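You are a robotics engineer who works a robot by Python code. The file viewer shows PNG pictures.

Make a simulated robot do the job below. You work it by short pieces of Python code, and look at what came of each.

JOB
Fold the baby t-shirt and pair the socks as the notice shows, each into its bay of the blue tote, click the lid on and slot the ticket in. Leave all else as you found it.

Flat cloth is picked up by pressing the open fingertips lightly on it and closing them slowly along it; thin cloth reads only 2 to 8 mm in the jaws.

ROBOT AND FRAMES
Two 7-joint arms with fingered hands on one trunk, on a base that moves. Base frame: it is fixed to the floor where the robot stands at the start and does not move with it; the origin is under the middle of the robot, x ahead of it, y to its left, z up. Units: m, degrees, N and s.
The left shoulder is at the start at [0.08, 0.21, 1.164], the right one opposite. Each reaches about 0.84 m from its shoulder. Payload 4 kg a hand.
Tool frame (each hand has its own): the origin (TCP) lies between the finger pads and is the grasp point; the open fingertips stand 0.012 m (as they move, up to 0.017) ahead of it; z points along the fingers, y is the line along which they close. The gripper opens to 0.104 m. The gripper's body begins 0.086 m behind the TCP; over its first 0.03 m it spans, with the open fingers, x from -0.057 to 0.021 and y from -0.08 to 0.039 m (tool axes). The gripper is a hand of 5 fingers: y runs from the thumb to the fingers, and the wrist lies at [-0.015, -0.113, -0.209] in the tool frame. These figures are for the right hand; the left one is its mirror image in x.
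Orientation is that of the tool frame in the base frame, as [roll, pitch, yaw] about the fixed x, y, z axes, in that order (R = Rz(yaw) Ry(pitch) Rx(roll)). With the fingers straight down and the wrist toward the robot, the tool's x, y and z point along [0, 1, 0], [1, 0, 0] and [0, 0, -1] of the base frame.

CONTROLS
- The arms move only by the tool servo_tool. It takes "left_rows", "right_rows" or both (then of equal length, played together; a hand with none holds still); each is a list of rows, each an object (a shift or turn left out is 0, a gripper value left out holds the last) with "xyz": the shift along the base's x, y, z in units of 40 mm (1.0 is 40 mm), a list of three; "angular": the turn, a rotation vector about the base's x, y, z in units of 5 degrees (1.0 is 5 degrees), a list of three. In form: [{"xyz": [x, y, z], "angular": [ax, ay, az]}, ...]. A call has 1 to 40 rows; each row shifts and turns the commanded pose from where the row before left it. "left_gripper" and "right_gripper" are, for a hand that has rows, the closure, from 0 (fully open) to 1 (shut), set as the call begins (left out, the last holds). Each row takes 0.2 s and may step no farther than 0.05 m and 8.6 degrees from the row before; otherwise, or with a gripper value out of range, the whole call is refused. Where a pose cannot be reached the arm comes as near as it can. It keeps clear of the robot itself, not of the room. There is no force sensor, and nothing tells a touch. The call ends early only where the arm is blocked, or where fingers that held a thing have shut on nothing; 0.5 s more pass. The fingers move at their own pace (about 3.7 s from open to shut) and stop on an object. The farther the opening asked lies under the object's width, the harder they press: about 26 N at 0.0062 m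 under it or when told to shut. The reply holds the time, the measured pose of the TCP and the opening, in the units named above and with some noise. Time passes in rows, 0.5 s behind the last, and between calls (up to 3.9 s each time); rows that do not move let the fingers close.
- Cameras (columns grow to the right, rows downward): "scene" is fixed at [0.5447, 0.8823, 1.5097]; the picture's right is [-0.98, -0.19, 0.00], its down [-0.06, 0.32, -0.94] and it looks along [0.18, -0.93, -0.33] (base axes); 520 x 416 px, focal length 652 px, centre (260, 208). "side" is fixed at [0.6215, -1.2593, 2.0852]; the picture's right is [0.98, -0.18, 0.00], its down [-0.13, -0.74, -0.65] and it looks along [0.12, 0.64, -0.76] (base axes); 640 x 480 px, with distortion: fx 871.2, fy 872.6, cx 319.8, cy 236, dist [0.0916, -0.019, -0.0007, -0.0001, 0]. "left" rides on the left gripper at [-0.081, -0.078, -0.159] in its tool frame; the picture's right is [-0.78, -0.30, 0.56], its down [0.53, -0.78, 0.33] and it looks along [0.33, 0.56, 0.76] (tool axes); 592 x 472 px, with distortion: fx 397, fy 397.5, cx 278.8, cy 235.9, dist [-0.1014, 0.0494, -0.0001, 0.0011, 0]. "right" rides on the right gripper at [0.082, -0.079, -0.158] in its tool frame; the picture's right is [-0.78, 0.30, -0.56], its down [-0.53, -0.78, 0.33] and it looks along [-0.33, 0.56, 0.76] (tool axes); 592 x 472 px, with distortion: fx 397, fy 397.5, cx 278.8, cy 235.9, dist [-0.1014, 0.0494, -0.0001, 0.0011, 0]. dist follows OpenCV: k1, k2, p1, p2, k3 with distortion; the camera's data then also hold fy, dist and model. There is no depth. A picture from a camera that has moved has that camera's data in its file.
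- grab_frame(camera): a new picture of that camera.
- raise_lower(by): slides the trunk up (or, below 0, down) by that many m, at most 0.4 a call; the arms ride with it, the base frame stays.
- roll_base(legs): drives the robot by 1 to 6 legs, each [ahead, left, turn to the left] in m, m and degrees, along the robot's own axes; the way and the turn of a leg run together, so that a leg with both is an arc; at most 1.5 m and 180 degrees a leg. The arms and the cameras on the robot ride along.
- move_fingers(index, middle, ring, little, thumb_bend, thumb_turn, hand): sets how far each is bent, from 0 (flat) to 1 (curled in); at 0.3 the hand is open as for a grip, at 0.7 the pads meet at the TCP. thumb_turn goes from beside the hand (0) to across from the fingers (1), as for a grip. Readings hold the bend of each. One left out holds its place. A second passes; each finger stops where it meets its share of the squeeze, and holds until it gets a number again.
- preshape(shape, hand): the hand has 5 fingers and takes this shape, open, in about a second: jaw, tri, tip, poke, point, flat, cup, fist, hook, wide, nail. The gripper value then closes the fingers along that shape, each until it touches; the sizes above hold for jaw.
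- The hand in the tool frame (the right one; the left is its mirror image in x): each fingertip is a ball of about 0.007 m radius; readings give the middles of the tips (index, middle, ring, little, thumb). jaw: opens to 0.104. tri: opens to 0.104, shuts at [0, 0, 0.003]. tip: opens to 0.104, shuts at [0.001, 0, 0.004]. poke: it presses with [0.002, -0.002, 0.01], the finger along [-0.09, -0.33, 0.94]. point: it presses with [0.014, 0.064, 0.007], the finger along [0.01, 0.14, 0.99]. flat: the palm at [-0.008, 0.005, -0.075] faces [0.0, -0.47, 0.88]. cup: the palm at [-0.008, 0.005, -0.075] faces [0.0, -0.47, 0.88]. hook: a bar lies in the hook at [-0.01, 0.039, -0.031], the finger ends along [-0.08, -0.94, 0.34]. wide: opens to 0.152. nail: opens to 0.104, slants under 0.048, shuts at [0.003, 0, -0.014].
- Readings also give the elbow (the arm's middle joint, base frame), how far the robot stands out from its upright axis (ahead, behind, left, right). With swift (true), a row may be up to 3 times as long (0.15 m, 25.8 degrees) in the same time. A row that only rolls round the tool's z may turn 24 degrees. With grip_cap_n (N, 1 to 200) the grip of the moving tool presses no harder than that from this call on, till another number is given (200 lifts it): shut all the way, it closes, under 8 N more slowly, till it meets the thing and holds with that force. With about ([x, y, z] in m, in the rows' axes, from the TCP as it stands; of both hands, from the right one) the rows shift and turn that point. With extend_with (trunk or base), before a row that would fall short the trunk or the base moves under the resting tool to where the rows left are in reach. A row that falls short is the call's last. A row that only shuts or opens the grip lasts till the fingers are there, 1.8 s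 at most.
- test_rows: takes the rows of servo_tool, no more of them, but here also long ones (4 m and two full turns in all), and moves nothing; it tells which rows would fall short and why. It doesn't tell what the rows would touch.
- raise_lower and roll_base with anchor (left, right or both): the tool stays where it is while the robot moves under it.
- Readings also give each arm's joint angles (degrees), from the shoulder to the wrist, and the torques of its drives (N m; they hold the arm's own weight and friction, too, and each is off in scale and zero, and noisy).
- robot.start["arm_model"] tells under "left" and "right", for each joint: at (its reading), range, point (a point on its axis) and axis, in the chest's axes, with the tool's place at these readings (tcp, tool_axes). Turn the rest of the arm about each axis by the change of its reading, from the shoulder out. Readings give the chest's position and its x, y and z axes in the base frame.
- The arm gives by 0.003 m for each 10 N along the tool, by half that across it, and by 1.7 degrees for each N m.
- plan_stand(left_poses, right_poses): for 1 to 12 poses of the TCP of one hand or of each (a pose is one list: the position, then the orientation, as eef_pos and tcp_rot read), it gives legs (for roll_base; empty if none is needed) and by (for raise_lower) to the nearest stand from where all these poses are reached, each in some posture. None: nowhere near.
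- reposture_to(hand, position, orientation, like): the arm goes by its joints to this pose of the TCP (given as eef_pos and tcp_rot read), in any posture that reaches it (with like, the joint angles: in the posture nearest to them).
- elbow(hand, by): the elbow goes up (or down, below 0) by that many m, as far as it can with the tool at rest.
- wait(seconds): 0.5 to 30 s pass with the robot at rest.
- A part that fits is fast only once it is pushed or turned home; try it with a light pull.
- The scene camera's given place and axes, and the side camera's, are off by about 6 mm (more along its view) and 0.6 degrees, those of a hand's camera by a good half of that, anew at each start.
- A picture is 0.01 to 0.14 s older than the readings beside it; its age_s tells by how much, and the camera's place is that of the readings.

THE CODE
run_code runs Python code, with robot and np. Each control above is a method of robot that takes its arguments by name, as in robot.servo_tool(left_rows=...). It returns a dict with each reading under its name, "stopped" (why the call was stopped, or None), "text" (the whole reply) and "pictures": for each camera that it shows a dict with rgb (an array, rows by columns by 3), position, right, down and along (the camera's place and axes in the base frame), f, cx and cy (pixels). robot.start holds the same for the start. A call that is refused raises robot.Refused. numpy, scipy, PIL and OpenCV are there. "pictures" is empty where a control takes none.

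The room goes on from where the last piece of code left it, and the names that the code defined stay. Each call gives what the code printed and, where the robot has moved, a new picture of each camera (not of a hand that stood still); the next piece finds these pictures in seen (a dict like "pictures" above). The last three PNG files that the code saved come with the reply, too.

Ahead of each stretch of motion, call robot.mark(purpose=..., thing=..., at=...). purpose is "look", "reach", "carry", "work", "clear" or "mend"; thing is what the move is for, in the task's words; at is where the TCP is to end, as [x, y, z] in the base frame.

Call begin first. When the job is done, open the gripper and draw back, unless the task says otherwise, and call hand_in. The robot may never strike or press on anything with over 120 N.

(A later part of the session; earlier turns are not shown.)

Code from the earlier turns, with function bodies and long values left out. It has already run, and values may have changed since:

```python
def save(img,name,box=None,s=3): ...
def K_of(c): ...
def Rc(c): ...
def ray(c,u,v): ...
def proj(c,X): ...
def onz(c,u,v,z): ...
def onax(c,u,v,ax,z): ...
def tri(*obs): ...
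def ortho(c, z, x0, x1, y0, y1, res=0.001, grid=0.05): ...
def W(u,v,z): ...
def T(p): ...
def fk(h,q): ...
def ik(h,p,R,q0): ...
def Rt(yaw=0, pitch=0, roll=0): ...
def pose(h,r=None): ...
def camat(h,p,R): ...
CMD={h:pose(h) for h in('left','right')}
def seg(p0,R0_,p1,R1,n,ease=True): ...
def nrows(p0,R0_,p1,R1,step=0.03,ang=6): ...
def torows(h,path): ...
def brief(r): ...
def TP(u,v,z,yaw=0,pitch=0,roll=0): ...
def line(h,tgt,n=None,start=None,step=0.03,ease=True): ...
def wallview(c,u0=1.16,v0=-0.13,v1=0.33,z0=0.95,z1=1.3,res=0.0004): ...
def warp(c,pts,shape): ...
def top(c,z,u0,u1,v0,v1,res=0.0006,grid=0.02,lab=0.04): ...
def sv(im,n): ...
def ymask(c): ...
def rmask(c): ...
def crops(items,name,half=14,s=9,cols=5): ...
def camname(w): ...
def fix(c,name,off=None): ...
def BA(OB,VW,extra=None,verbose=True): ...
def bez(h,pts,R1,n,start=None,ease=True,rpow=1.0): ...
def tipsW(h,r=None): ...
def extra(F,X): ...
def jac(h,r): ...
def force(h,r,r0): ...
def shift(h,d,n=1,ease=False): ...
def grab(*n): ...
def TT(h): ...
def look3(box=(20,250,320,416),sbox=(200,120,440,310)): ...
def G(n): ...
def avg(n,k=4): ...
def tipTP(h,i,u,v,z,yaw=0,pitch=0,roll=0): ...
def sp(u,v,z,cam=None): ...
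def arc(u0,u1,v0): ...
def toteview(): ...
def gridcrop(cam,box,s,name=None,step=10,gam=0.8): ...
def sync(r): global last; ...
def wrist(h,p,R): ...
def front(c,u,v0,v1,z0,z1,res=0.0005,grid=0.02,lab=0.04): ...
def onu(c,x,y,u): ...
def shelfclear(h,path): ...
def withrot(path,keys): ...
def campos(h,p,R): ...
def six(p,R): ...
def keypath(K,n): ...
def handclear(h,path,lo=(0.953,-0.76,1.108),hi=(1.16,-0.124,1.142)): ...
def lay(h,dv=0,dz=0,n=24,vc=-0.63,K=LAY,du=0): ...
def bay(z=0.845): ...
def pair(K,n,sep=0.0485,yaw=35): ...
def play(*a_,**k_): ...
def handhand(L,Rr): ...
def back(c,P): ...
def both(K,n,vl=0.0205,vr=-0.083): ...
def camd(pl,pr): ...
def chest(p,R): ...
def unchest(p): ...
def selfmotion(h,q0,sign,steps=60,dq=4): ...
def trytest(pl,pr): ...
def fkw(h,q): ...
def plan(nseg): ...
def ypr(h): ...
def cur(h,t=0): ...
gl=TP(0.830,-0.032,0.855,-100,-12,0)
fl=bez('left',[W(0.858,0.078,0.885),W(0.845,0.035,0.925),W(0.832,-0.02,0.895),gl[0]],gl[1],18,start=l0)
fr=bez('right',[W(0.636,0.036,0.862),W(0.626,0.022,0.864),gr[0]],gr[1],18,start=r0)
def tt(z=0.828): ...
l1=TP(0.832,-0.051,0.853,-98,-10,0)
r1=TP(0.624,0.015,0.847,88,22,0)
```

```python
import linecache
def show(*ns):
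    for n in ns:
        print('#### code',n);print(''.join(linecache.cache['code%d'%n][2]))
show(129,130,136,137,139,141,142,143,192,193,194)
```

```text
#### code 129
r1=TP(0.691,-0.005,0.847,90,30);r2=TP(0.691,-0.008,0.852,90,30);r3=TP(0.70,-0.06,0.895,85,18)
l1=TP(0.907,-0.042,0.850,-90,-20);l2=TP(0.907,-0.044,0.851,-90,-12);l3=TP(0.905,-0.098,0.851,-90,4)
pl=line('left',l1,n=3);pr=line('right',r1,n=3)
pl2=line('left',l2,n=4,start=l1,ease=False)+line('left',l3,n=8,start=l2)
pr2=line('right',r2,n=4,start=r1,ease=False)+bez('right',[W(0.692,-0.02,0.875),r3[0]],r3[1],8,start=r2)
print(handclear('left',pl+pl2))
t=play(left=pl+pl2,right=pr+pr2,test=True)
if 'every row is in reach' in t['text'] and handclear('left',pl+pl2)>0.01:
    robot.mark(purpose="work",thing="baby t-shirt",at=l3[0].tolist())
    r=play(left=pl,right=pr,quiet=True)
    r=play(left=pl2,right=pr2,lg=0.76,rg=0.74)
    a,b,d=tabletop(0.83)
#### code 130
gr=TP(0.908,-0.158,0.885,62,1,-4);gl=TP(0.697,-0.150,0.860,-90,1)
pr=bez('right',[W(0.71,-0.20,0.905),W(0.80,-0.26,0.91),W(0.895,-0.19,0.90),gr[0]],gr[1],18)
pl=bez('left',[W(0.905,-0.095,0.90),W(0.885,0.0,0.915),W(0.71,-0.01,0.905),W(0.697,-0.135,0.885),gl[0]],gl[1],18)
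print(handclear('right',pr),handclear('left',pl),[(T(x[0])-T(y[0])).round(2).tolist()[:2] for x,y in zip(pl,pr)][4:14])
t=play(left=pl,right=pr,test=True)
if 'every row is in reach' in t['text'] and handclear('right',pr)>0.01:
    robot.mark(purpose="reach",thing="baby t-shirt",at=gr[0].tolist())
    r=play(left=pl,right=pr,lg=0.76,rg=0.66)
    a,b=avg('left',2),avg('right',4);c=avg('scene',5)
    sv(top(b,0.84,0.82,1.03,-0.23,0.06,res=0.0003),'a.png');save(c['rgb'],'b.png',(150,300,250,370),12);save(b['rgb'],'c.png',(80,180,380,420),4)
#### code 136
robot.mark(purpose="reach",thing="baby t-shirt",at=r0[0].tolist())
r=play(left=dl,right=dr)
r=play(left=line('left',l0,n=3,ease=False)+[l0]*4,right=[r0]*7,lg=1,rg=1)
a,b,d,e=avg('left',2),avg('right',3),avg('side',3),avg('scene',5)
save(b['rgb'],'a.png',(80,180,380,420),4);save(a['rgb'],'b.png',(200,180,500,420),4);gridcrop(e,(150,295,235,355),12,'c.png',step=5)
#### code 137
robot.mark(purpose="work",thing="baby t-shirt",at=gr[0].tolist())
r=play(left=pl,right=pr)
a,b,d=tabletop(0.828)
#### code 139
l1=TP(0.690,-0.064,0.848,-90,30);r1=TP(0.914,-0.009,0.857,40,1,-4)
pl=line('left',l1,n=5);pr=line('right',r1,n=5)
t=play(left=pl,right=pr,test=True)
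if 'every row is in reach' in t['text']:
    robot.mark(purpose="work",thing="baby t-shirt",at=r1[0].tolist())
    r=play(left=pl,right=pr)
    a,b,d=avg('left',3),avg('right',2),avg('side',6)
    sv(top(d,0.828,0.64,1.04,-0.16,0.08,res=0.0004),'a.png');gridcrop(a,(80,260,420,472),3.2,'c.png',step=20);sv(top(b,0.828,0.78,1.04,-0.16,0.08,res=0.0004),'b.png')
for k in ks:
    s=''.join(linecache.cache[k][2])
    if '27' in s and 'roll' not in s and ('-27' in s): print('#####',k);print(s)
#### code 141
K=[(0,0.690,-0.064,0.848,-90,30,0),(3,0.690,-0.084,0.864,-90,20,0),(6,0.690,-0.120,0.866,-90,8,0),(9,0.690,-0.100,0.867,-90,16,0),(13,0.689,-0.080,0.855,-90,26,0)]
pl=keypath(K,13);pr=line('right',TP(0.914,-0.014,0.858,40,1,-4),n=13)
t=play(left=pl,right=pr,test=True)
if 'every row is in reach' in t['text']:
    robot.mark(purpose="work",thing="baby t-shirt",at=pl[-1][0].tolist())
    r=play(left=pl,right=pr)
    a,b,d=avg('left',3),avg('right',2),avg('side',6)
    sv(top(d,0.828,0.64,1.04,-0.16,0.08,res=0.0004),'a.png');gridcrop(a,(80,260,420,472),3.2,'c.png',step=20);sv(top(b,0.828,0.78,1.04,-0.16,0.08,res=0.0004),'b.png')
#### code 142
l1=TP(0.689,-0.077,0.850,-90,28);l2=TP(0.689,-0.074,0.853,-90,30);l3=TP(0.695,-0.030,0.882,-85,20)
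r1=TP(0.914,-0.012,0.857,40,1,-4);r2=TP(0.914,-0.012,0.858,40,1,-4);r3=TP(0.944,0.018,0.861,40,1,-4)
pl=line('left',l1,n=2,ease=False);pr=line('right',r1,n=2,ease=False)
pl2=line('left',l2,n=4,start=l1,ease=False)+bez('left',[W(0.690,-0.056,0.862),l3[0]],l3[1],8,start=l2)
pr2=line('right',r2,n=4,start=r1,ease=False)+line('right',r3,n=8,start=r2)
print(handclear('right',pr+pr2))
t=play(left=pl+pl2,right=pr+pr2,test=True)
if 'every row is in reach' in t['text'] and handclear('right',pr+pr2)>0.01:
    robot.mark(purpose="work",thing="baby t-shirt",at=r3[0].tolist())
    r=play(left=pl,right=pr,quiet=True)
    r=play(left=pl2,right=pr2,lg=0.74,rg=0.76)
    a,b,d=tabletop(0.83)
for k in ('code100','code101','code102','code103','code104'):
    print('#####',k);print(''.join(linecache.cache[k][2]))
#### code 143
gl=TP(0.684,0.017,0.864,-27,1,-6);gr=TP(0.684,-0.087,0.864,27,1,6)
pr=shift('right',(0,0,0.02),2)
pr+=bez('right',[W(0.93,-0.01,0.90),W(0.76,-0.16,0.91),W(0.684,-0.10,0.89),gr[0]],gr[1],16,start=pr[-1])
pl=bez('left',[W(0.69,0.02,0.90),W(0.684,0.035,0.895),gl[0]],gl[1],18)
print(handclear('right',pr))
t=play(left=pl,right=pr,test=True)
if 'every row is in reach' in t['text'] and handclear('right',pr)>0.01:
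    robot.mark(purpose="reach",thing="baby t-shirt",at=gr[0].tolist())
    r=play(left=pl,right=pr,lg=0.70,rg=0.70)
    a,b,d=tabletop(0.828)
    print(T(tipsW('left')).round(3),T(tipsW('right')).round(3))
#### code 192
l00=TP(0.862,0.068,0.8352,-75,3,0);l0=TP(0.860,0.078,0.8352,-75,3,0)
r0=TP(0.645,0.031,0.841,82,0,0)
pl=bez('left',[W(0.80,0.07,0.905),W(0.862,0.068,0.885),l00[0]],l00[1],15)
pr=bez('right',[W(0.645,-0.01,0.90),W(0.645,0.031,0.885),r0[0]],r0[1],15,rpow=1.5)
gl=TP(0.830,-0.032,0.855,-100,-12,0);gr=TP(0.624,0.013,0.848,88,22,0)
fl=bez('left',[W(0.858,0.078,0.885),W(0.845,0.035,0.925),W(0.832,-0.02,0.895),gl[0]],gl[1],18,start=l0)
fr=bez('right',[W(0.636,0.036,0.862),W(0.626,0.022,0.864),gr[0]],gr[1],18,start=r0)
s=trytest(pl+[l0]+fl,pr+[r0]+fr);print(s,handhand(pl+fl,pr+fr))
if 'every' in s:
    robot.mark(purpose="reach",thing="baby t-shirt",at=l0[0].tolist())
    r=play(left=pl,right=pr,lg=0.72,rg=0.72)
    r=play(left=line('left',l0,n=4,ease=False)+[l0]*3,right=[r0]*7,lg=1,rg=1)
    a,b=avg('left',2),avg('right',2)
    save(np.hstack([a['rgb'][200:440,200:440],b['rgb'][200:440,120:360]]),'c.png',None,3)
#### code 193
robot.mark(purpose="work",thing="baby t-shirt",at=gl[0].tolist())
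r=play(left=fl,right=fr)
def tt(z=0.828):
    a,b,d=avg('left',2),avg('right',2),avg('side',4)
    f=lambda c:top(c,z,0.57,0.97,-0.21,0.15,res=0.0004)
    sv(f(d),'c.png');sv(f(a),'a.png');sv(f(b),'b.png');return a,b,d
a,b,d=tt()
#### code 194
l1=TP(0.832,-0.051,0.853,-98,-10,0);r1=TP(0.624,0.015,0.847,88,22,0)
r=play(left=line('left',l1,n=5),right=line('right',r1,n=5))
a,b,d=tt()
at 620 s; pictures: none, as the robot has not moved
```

```python
l2=TP(0.832,-0.053,0.852,-98,-6,0);l3=TP(0.828,-0.092,0.854,-95,6,0)
r2=TP(0.624,0.012,0.851,88,24,0);r3=TP(0.635,-0.045,0.895,85,16,0)
pl=line('left',l2,n=4,ease=False)+line('left',l3,n=8,start=l2)
pr=line('right',r2,n=4,ease=False)+bez('right',[W(0.625,0.0,0.875),r3[0]],r3[1],8,start=r2)
s=trytest(pl,pr);print(s,handhand(pl,pr),handclear('left',pl))
if 'every' in s:
    robot.mark(purpose="clear",thing="baby t-shirt",at=l3[0].tolist())
    r=play(left=pl,right=pr,lg=0.76,rg=0.74)
    a,b,d=tt(0.83)
```

```text
every row is in reach 0.053 0.117
t=622.6 stopped=None
 left T=[ 0.8278 -0.0929  0.8546] cmd=[ 0.828 -0.092  0.854] gap=0.0259 elbowT=[0.59  0.183 1.016] q=[-0.7, 69.4, -47.8, 35.1, 84.4, -79.2, -71.5]
 right T=[ 0.6344 -0.0459  0.8952] cmd=[ 0.635 -0.045  0.895] gap=0.0275 elbowT=[ 0.451 -0.397  0.912] q=[42.1, 43.6, -66.1, 106.7, 79.3, -76.6, -37.7]
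at 623 s; pictures: scene, right, left, side, c.png, a.png, b.png
```

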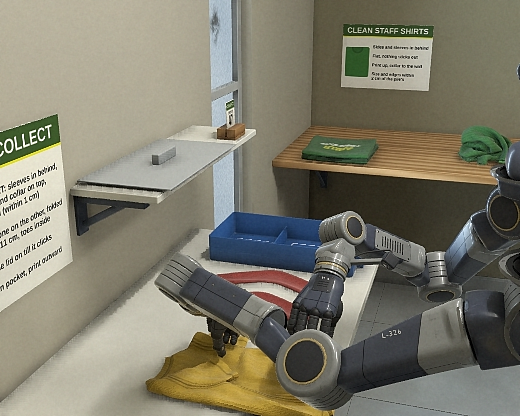

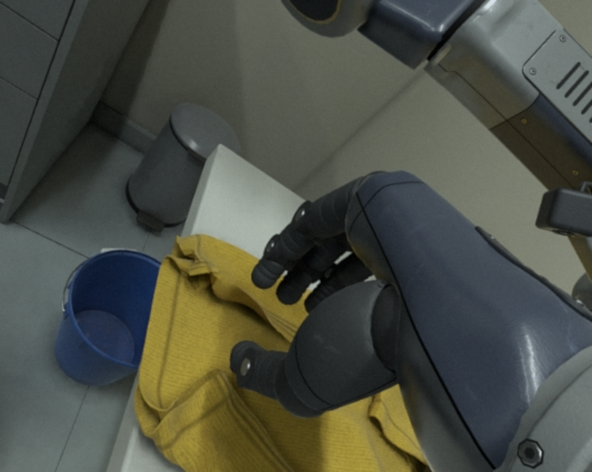

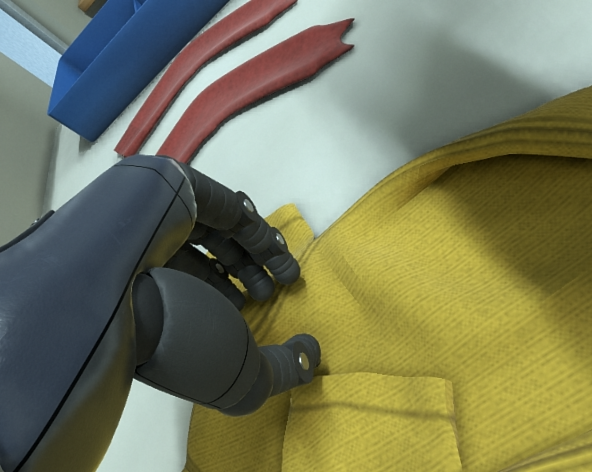

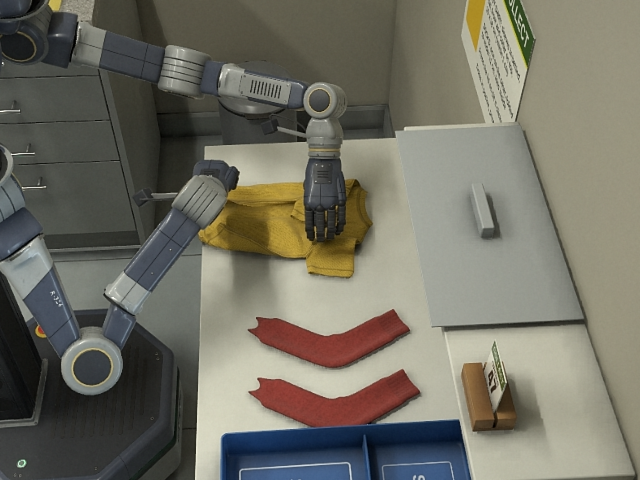

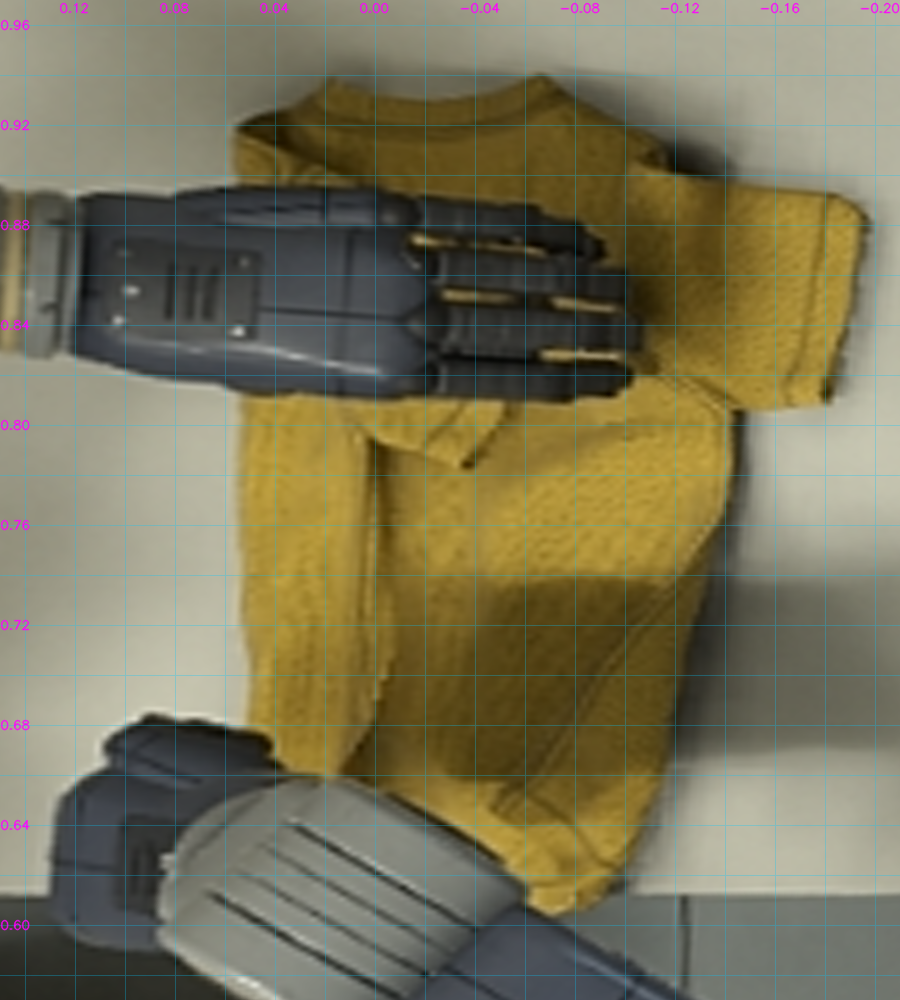

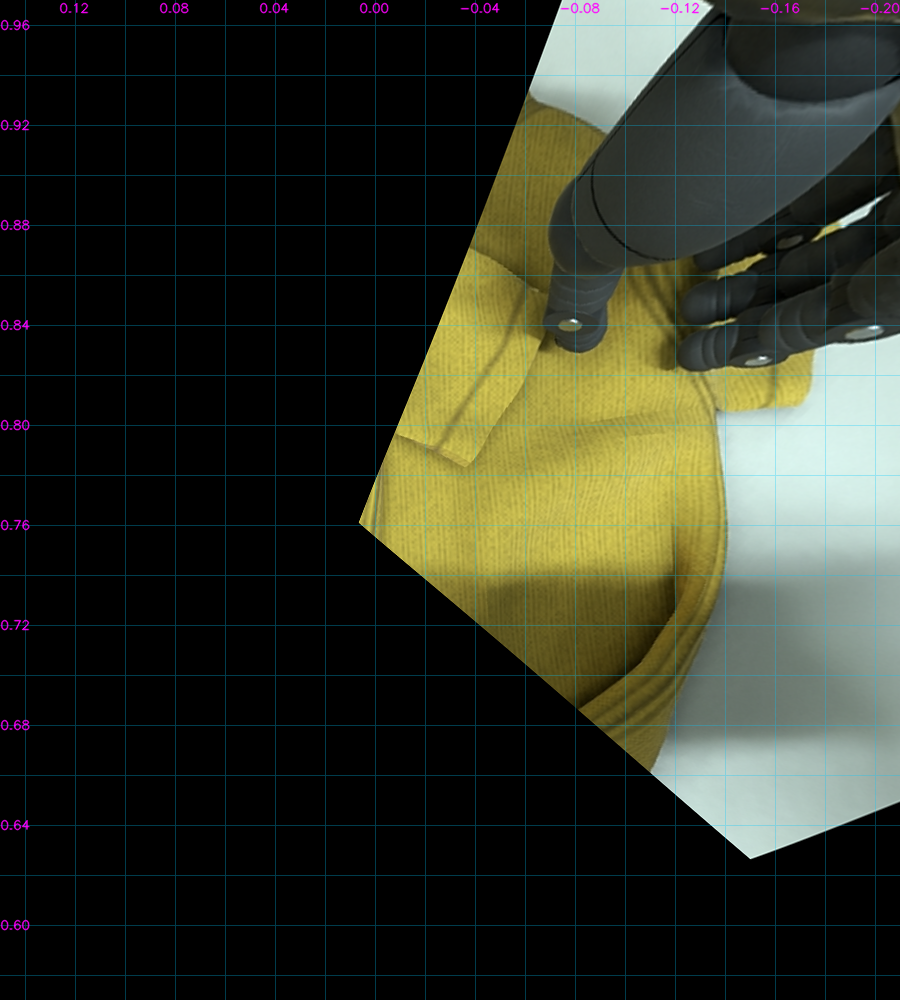

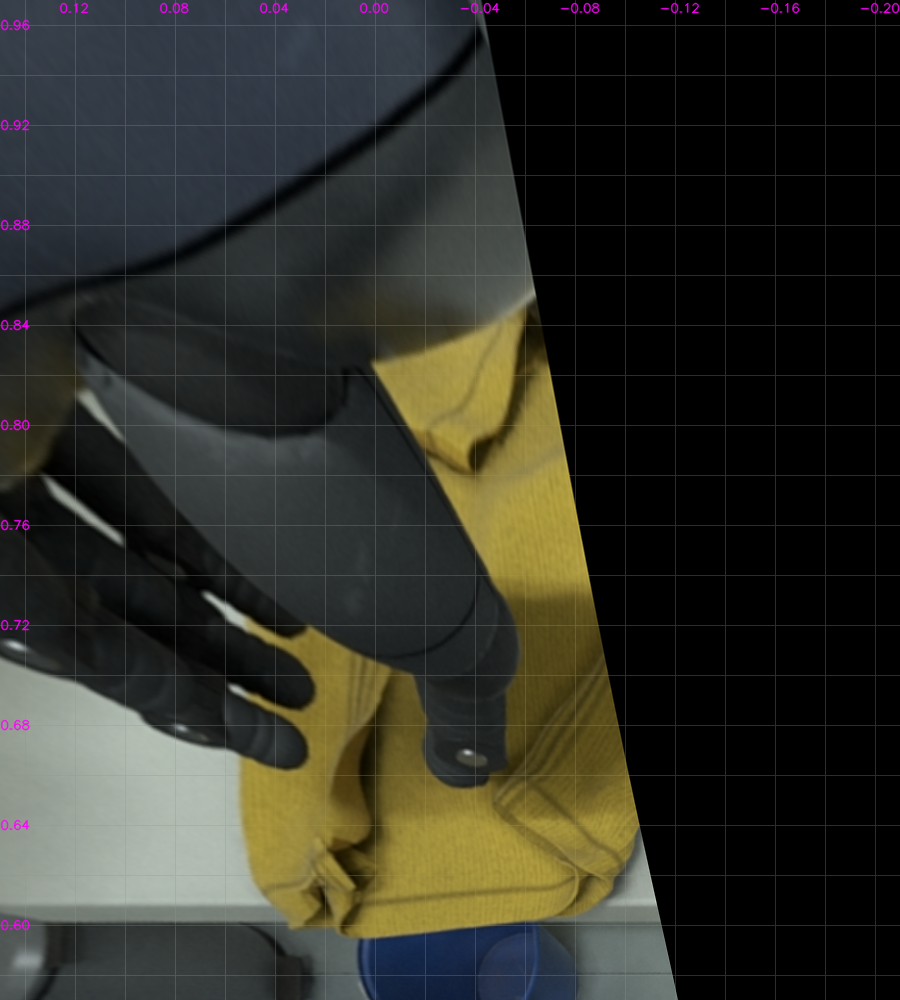

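```python
a,b,e,d=avg('left',3),avg('right',5),avg('scene',5),avg('side',6)
gridcrop(b,(120,220,330,472),4,'a.png',step=20)
gridcrop(d,(190,160,385,290),6,'b.png',step=10)
gridcrop(a,(280,60,592,330),3.5,'c.png',step=20)
```

```text
at 623 s; pictures: a.png, b.png, c.png
```

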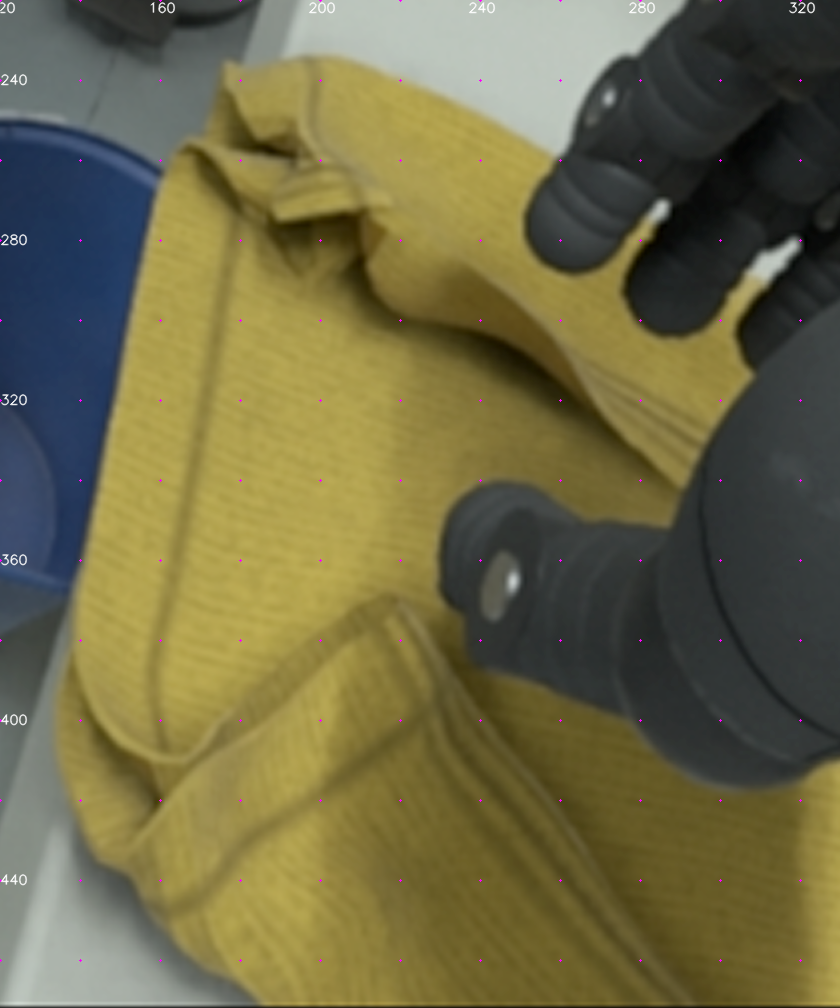

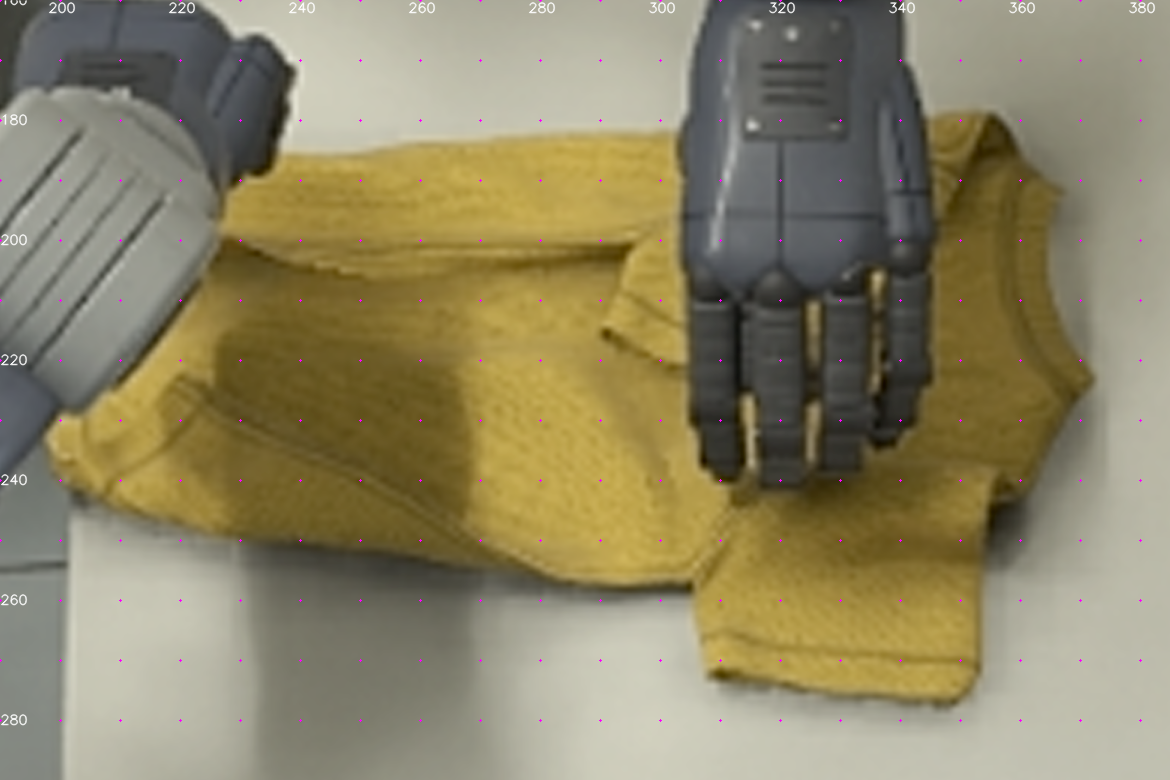

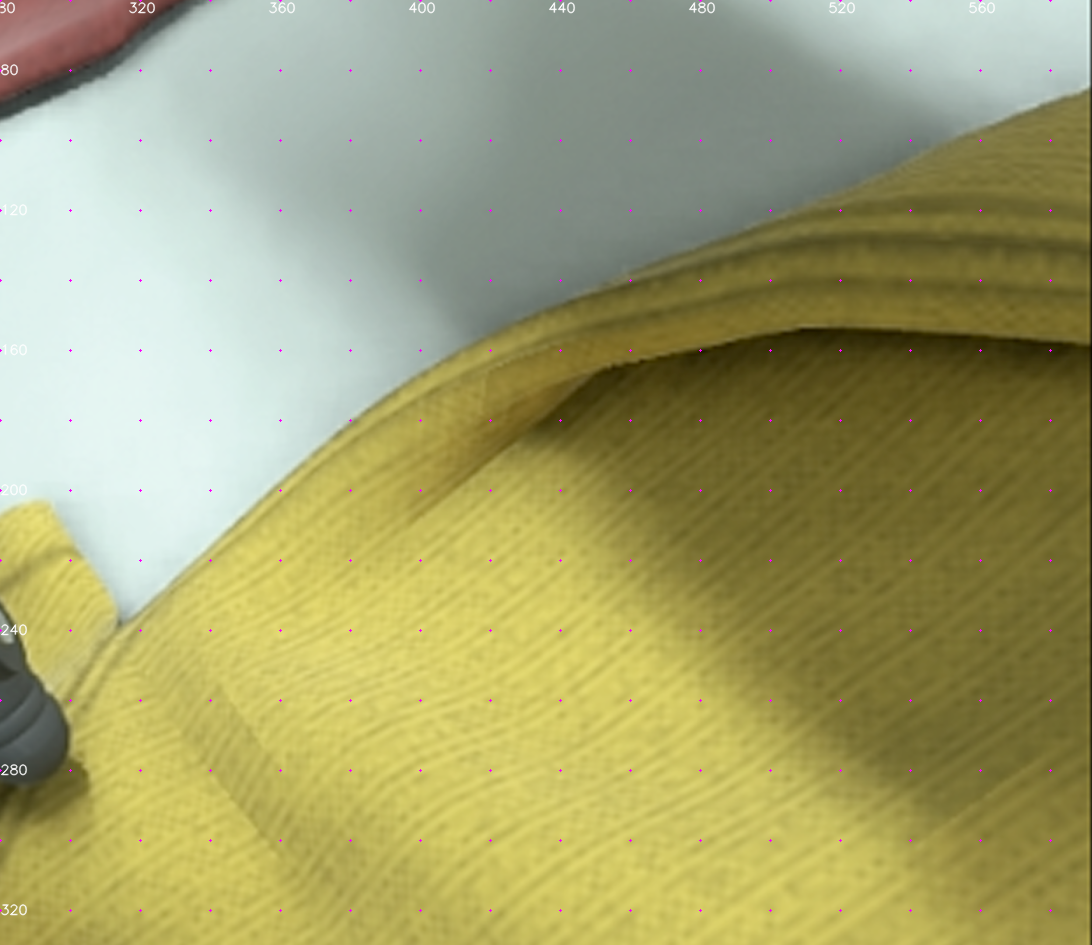

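```python
X,res=tri((b,217,370),(d,220,223.5));print('corner',T(X).round(3),res)
# seam by epipolar match
seam_b=np.array([(217,370),(230,392),(245,412),(262,436),(285,465)],float)
seam_d=np.array([(220,223.5),(228,229),(238,233),(250,238),(260,244),(270,250),(280,255)],float)
from scipy.interpolate import interp1d
fd=interp1d(np.linspace(0,1,len(seam_d)),seam_d,axis=0)
for q in seam_b:
    best=min(((tri((b,*q),(d,*fd(s))),s) for s in np.linspace(0,1,200)),key=lambda x:np.sum(np.abs(x[0][1])))
    print(q,T(best[0][0]).round(3),np.round(best[0][1],4))
print('cuff',T(onz(d,308,273,0.825)).round(3),T(onz(d,348,277,0.825)).round(3),T(onz(a,294,203,0.825)).round(3), T(tri((a,294,203),(d,308,273))[0]).round(3))
print('armpit',T(tri((a,314,238),(d,305.5,257))[0]).round(3))
print('left cuff corner',T(tri((a,453,379),(d,290.5,215))[0]).round(3))
```

```text
corner [ 0.647 -0.049  0.831] [0.0006, 0.0006]
[217. 370.] [ 0.647 -0.049  0.831] [0.0006 0.0006]
[230. 392.] [ 0.652 -0.064  0.842] [0. 0.]
[245. 412.] [ 0.655 -0.078  0.854] [0. 0.]
[262. 436.] [ 0.66  -0.091  0.864] [0. 0.]
[285. 465.] [ 0.663 -0.106  0.88 ] [0. 0.]
cuff [ 0.809 -0.178  0.825] [ 0.882 -0.192  0.825] [ 0.809 -0.174  0.825] [ 0.809 -0.176  0.823]
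armpit [ 0.807 -0.14   0.826]
left cuff corner [ 0.783 -0.036  0.831]
at 623 s; pictures: none, as the robot has not moved
```

```python
r00=TP(0.845,-0.168,0.830,68,2,0);r0=TP(0.847,-0.163,0.830,68,2,0)
l00=TP(0.667,-0.067,0.8355,-97,3,0);l0=TP(0.666,-0.075,0.8355,-97,3,0)
pr=bez('right',[W(0.66,-0.20,0.905),W(0.76,-0.25,0.905),W(0.845,-0.172,0.905),W(0.845,-0.168,0.87),r00[0]],r00[1],20)
pl=bez('left',[W(0.828,-0.092,0.91),W(0.81,0.02,0.91),W(0.68,0.0,0.905),W(0.667,-0.067,0.895),W(0.667,-0.067,0.87),l00[0]],l00[1],20)
gr=TP(0.838,-0.012,0.858,48,0,-3);gl=TP(0.634,-0.060,0.849,-90,22,0)
fr=bez('right',[W(0.847,-0.168,0.89),W(0.845,-0.11,0.95),W(0.84,-0.04,0.905),gr[0]],gr[1],20,start=r0)
fl=bez('left',[W(0.660,-0.076,0.862),W(0.640,-0.068,0.866),gl[0]],gl[1],20,start=l0)
s=trytest(pl,pr);print(s,handhand(pl+fl,pr+fr),camd(pl+fl,pr+fr),handclear('right',pr+fr),handclear('left',pl))
s2=trytest(pl[::2]+[l0]+fl,pr[::2]+[r0]+fr);print(s2)
if 'every' in s and 'every' in s2 and handhand(pl+fl,pr+fr)>0.0:
    robot.mark(purpose="reach",thing="baby t-shirt",at=r0[0].tolist())
    r=play(left=pl,right=pr,lg=0.70,rg=0.72)
    a,b=avg('left',2),avg('right',2)
    save(np.hstack([a['rgb'][160:440,180:460],b['rgb'][160:440,100:380]]),'c.png',None,2.6)
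    print(T(tipsW('left')).round(3),T(tipsW('right')).round(3))
```

```text
every row is in reach 0.017 0.19 0.084 0.122
every row is in reach
t=627.0 stopped=None
 left T=[ 0.6657 -0.0681  0.8358] cmd=[ 0.667  -0.067   0.8355] gap=0.0308 elbowT=[0.509 0.261 0.924] q=[20.0, 47.4, -59.1, 86.9, 72.3, -83.3, -47.5]
 right T=[ 0.8443 -0.1689  0.8327] cmd=[ 0.845 -0.168  0.83 ] gap=0.0294 elbowT=[ 0.534 -0.392  0.987] q=[29.3, 62.5, -59.6, 57.4, 81.0, -72.6, -53.1]
[[ 0.657 -0.091  0.833]
 [ 0.674 -0.093  0.833]
 [ 0.691 -0.094  0.837]
 [ 0.705 -0.097  0.85 ]
 [ 0.668 -0.044  0.832]] [[ 0.846 -0.146  0.83 ]
 [ 0.862 -0.153  0.83 ]
 [ 0.878 -0.159  0.834]
 [ 0.892 -0.163  0.845]
 [ 0.835 -0.19   0.828]]
at 627 s; pictures: scene, right, left, side, c.png
```

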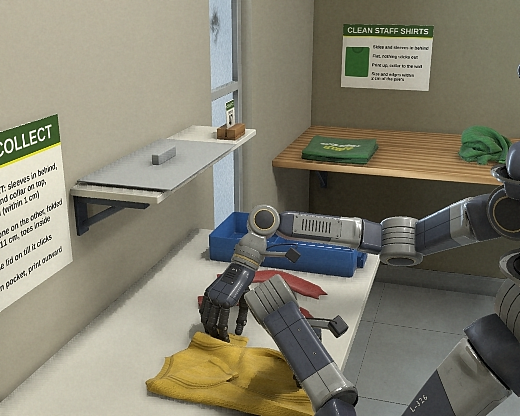

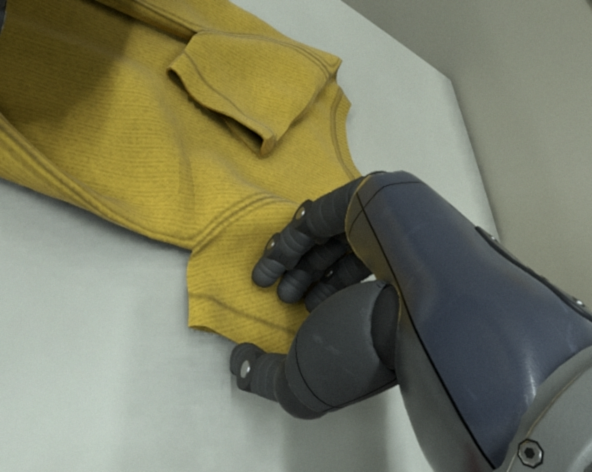

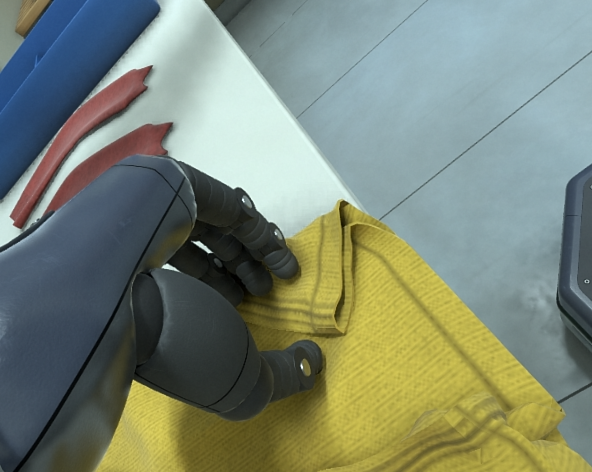

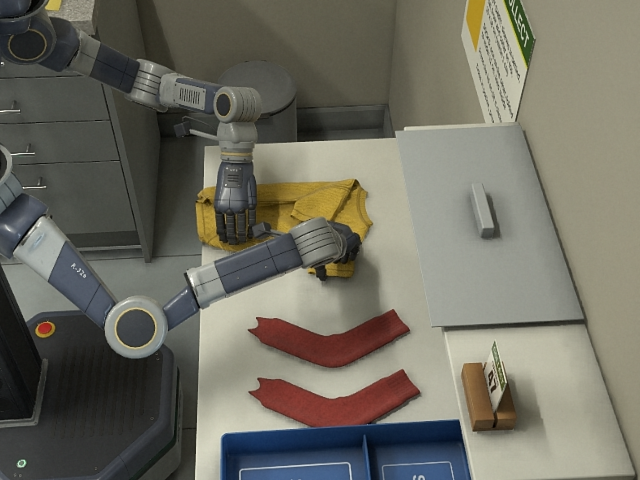

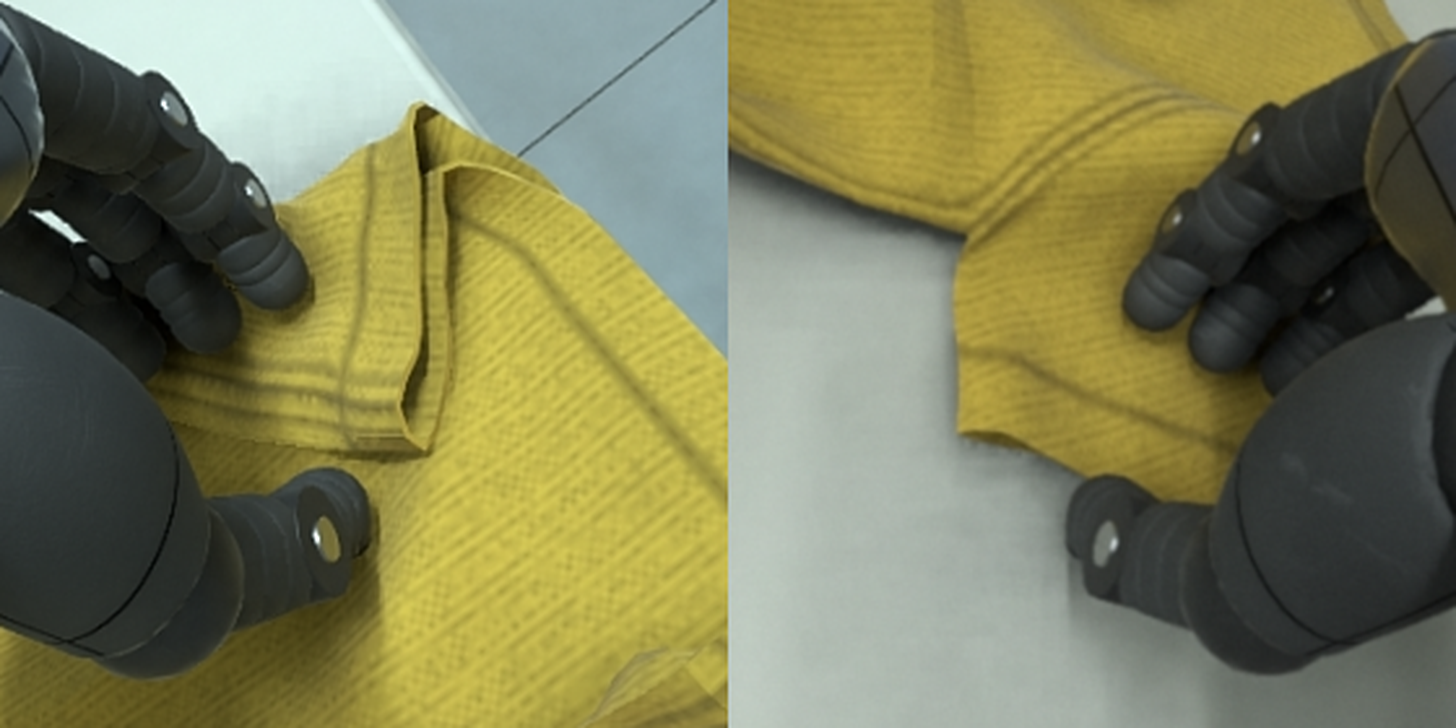

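```python
l0=TP(0.665,-0.073,0.8368,-97,3,0)
r=play(left=line('left',l0,n=4,ease=False)+[l0]*3,right=line('right',r0,n=4,ease=False)+[r0]*3,lg=1,rg=1)
a,b=avg('left',2),avg('right',2)
save(np.hstack([a['rgb'][160:440,180:460],b['rgb'][160:440,100:380]]),'c.png',None,2.6)
```

```text
t=628.9 stopped=None
 left T=[ 0.6642 -0.0739  0.837 ] cmd=[ 0.665  -0.073   0.8368] gap=0.0 elbowT=[0.512 0.258 0.925] q=[19.0, 47.6, -59.0, 86.8, 72.1, -83.0, -46.7]
 right T=[ 0.8465 -0.1632  0.8333] cmd=[ 0.847 -0.163  0.83 ] gap=0.0 elbowT=[ 0.536 -0.388  0.988] q=[28.5, 62.7, -59.4, 56.9, 81.0, -72.3, -53.0]
at 629 s; pictures: scene, right, left, side, c.png
```

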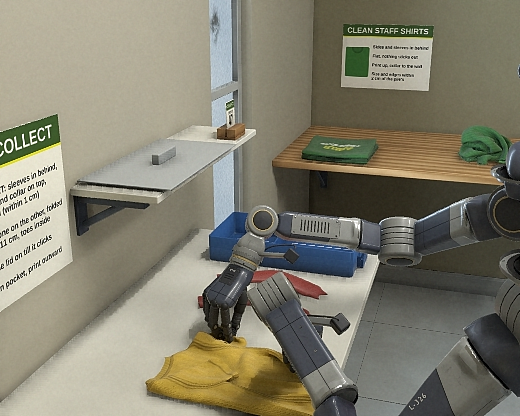

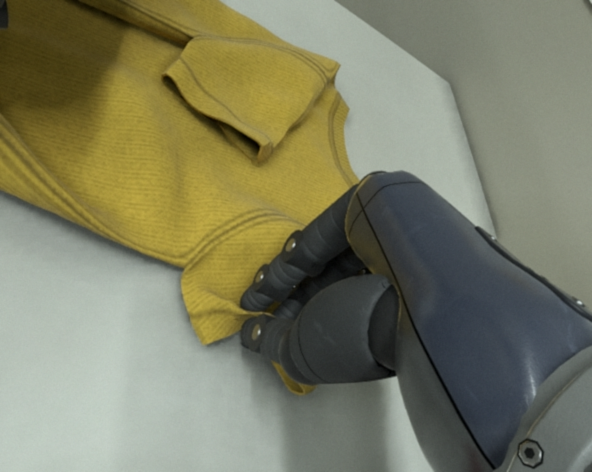

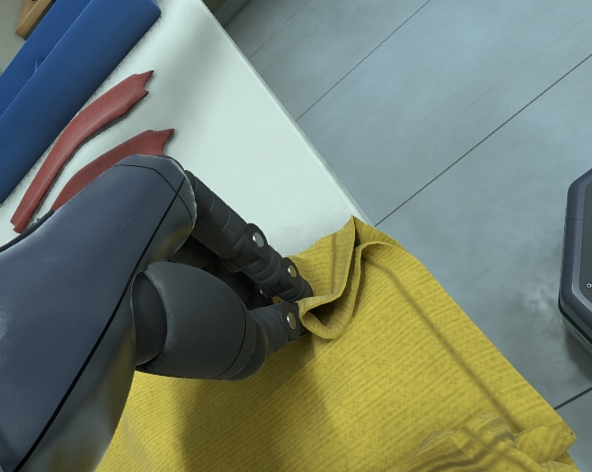

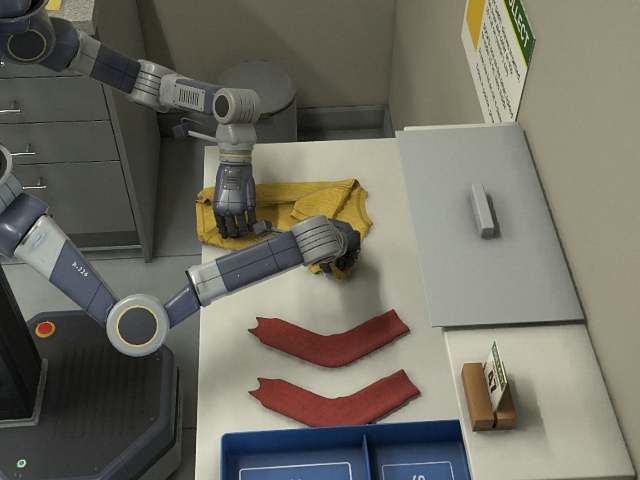

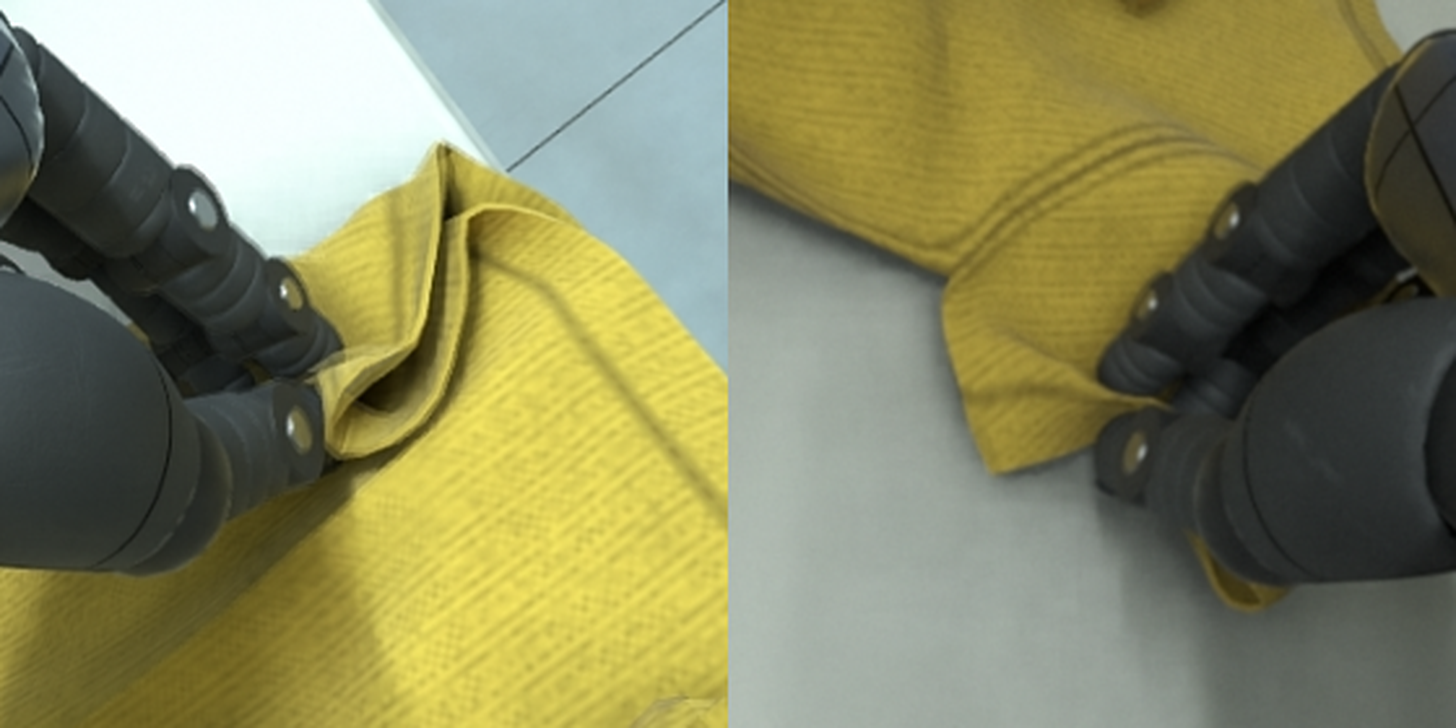

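```python
gl=TP(0.632,-0.062,0.849,-90,20,0)
fr=bez('right',[W(0.847,-0.168,0.89),W(0.845,-0.11,0.95),W(0.84,-0.04,0.905),gr[0]],gr[1],20)
fl=bez('left',[W(0.660,-0.074,0.860),W(0.640,-0.068,0.864),gl[0]],gl[1],20)
s=trytest(fl,fr);print(s)
if 'every' in s:
    robot.mark(purpose="work",thing="baby t-shirt",at=gr[0].tolist())
    r=play(left=fl,right=fr)
    a,b,d=tt(0.83)
```

```text
every row is in reach
t=638.2 stopped=None
 left T=[ 0.6318 -0.0631  0.8498] cmd=[ 0.632 -0.062  0.849] gap=0.0 elbowT=[0.424 0.266 0.871] q=[33.9, 30.7, -58.1, 99.3, 74.3, -79.1, -51.7]
 right T=[ 0.8369 -0.0124  0.8575] cmd=[ 0.838 -0.012  0.858] gap=0.0 elbowT=[ 0.577 -0.328  1.011] q=[13.1, 67.0, -68.5, 67.5, 58.2, -62.4, -1.3]
at 638 s; pictures: scene, right, left, side, c.png, a.png, b.png
```

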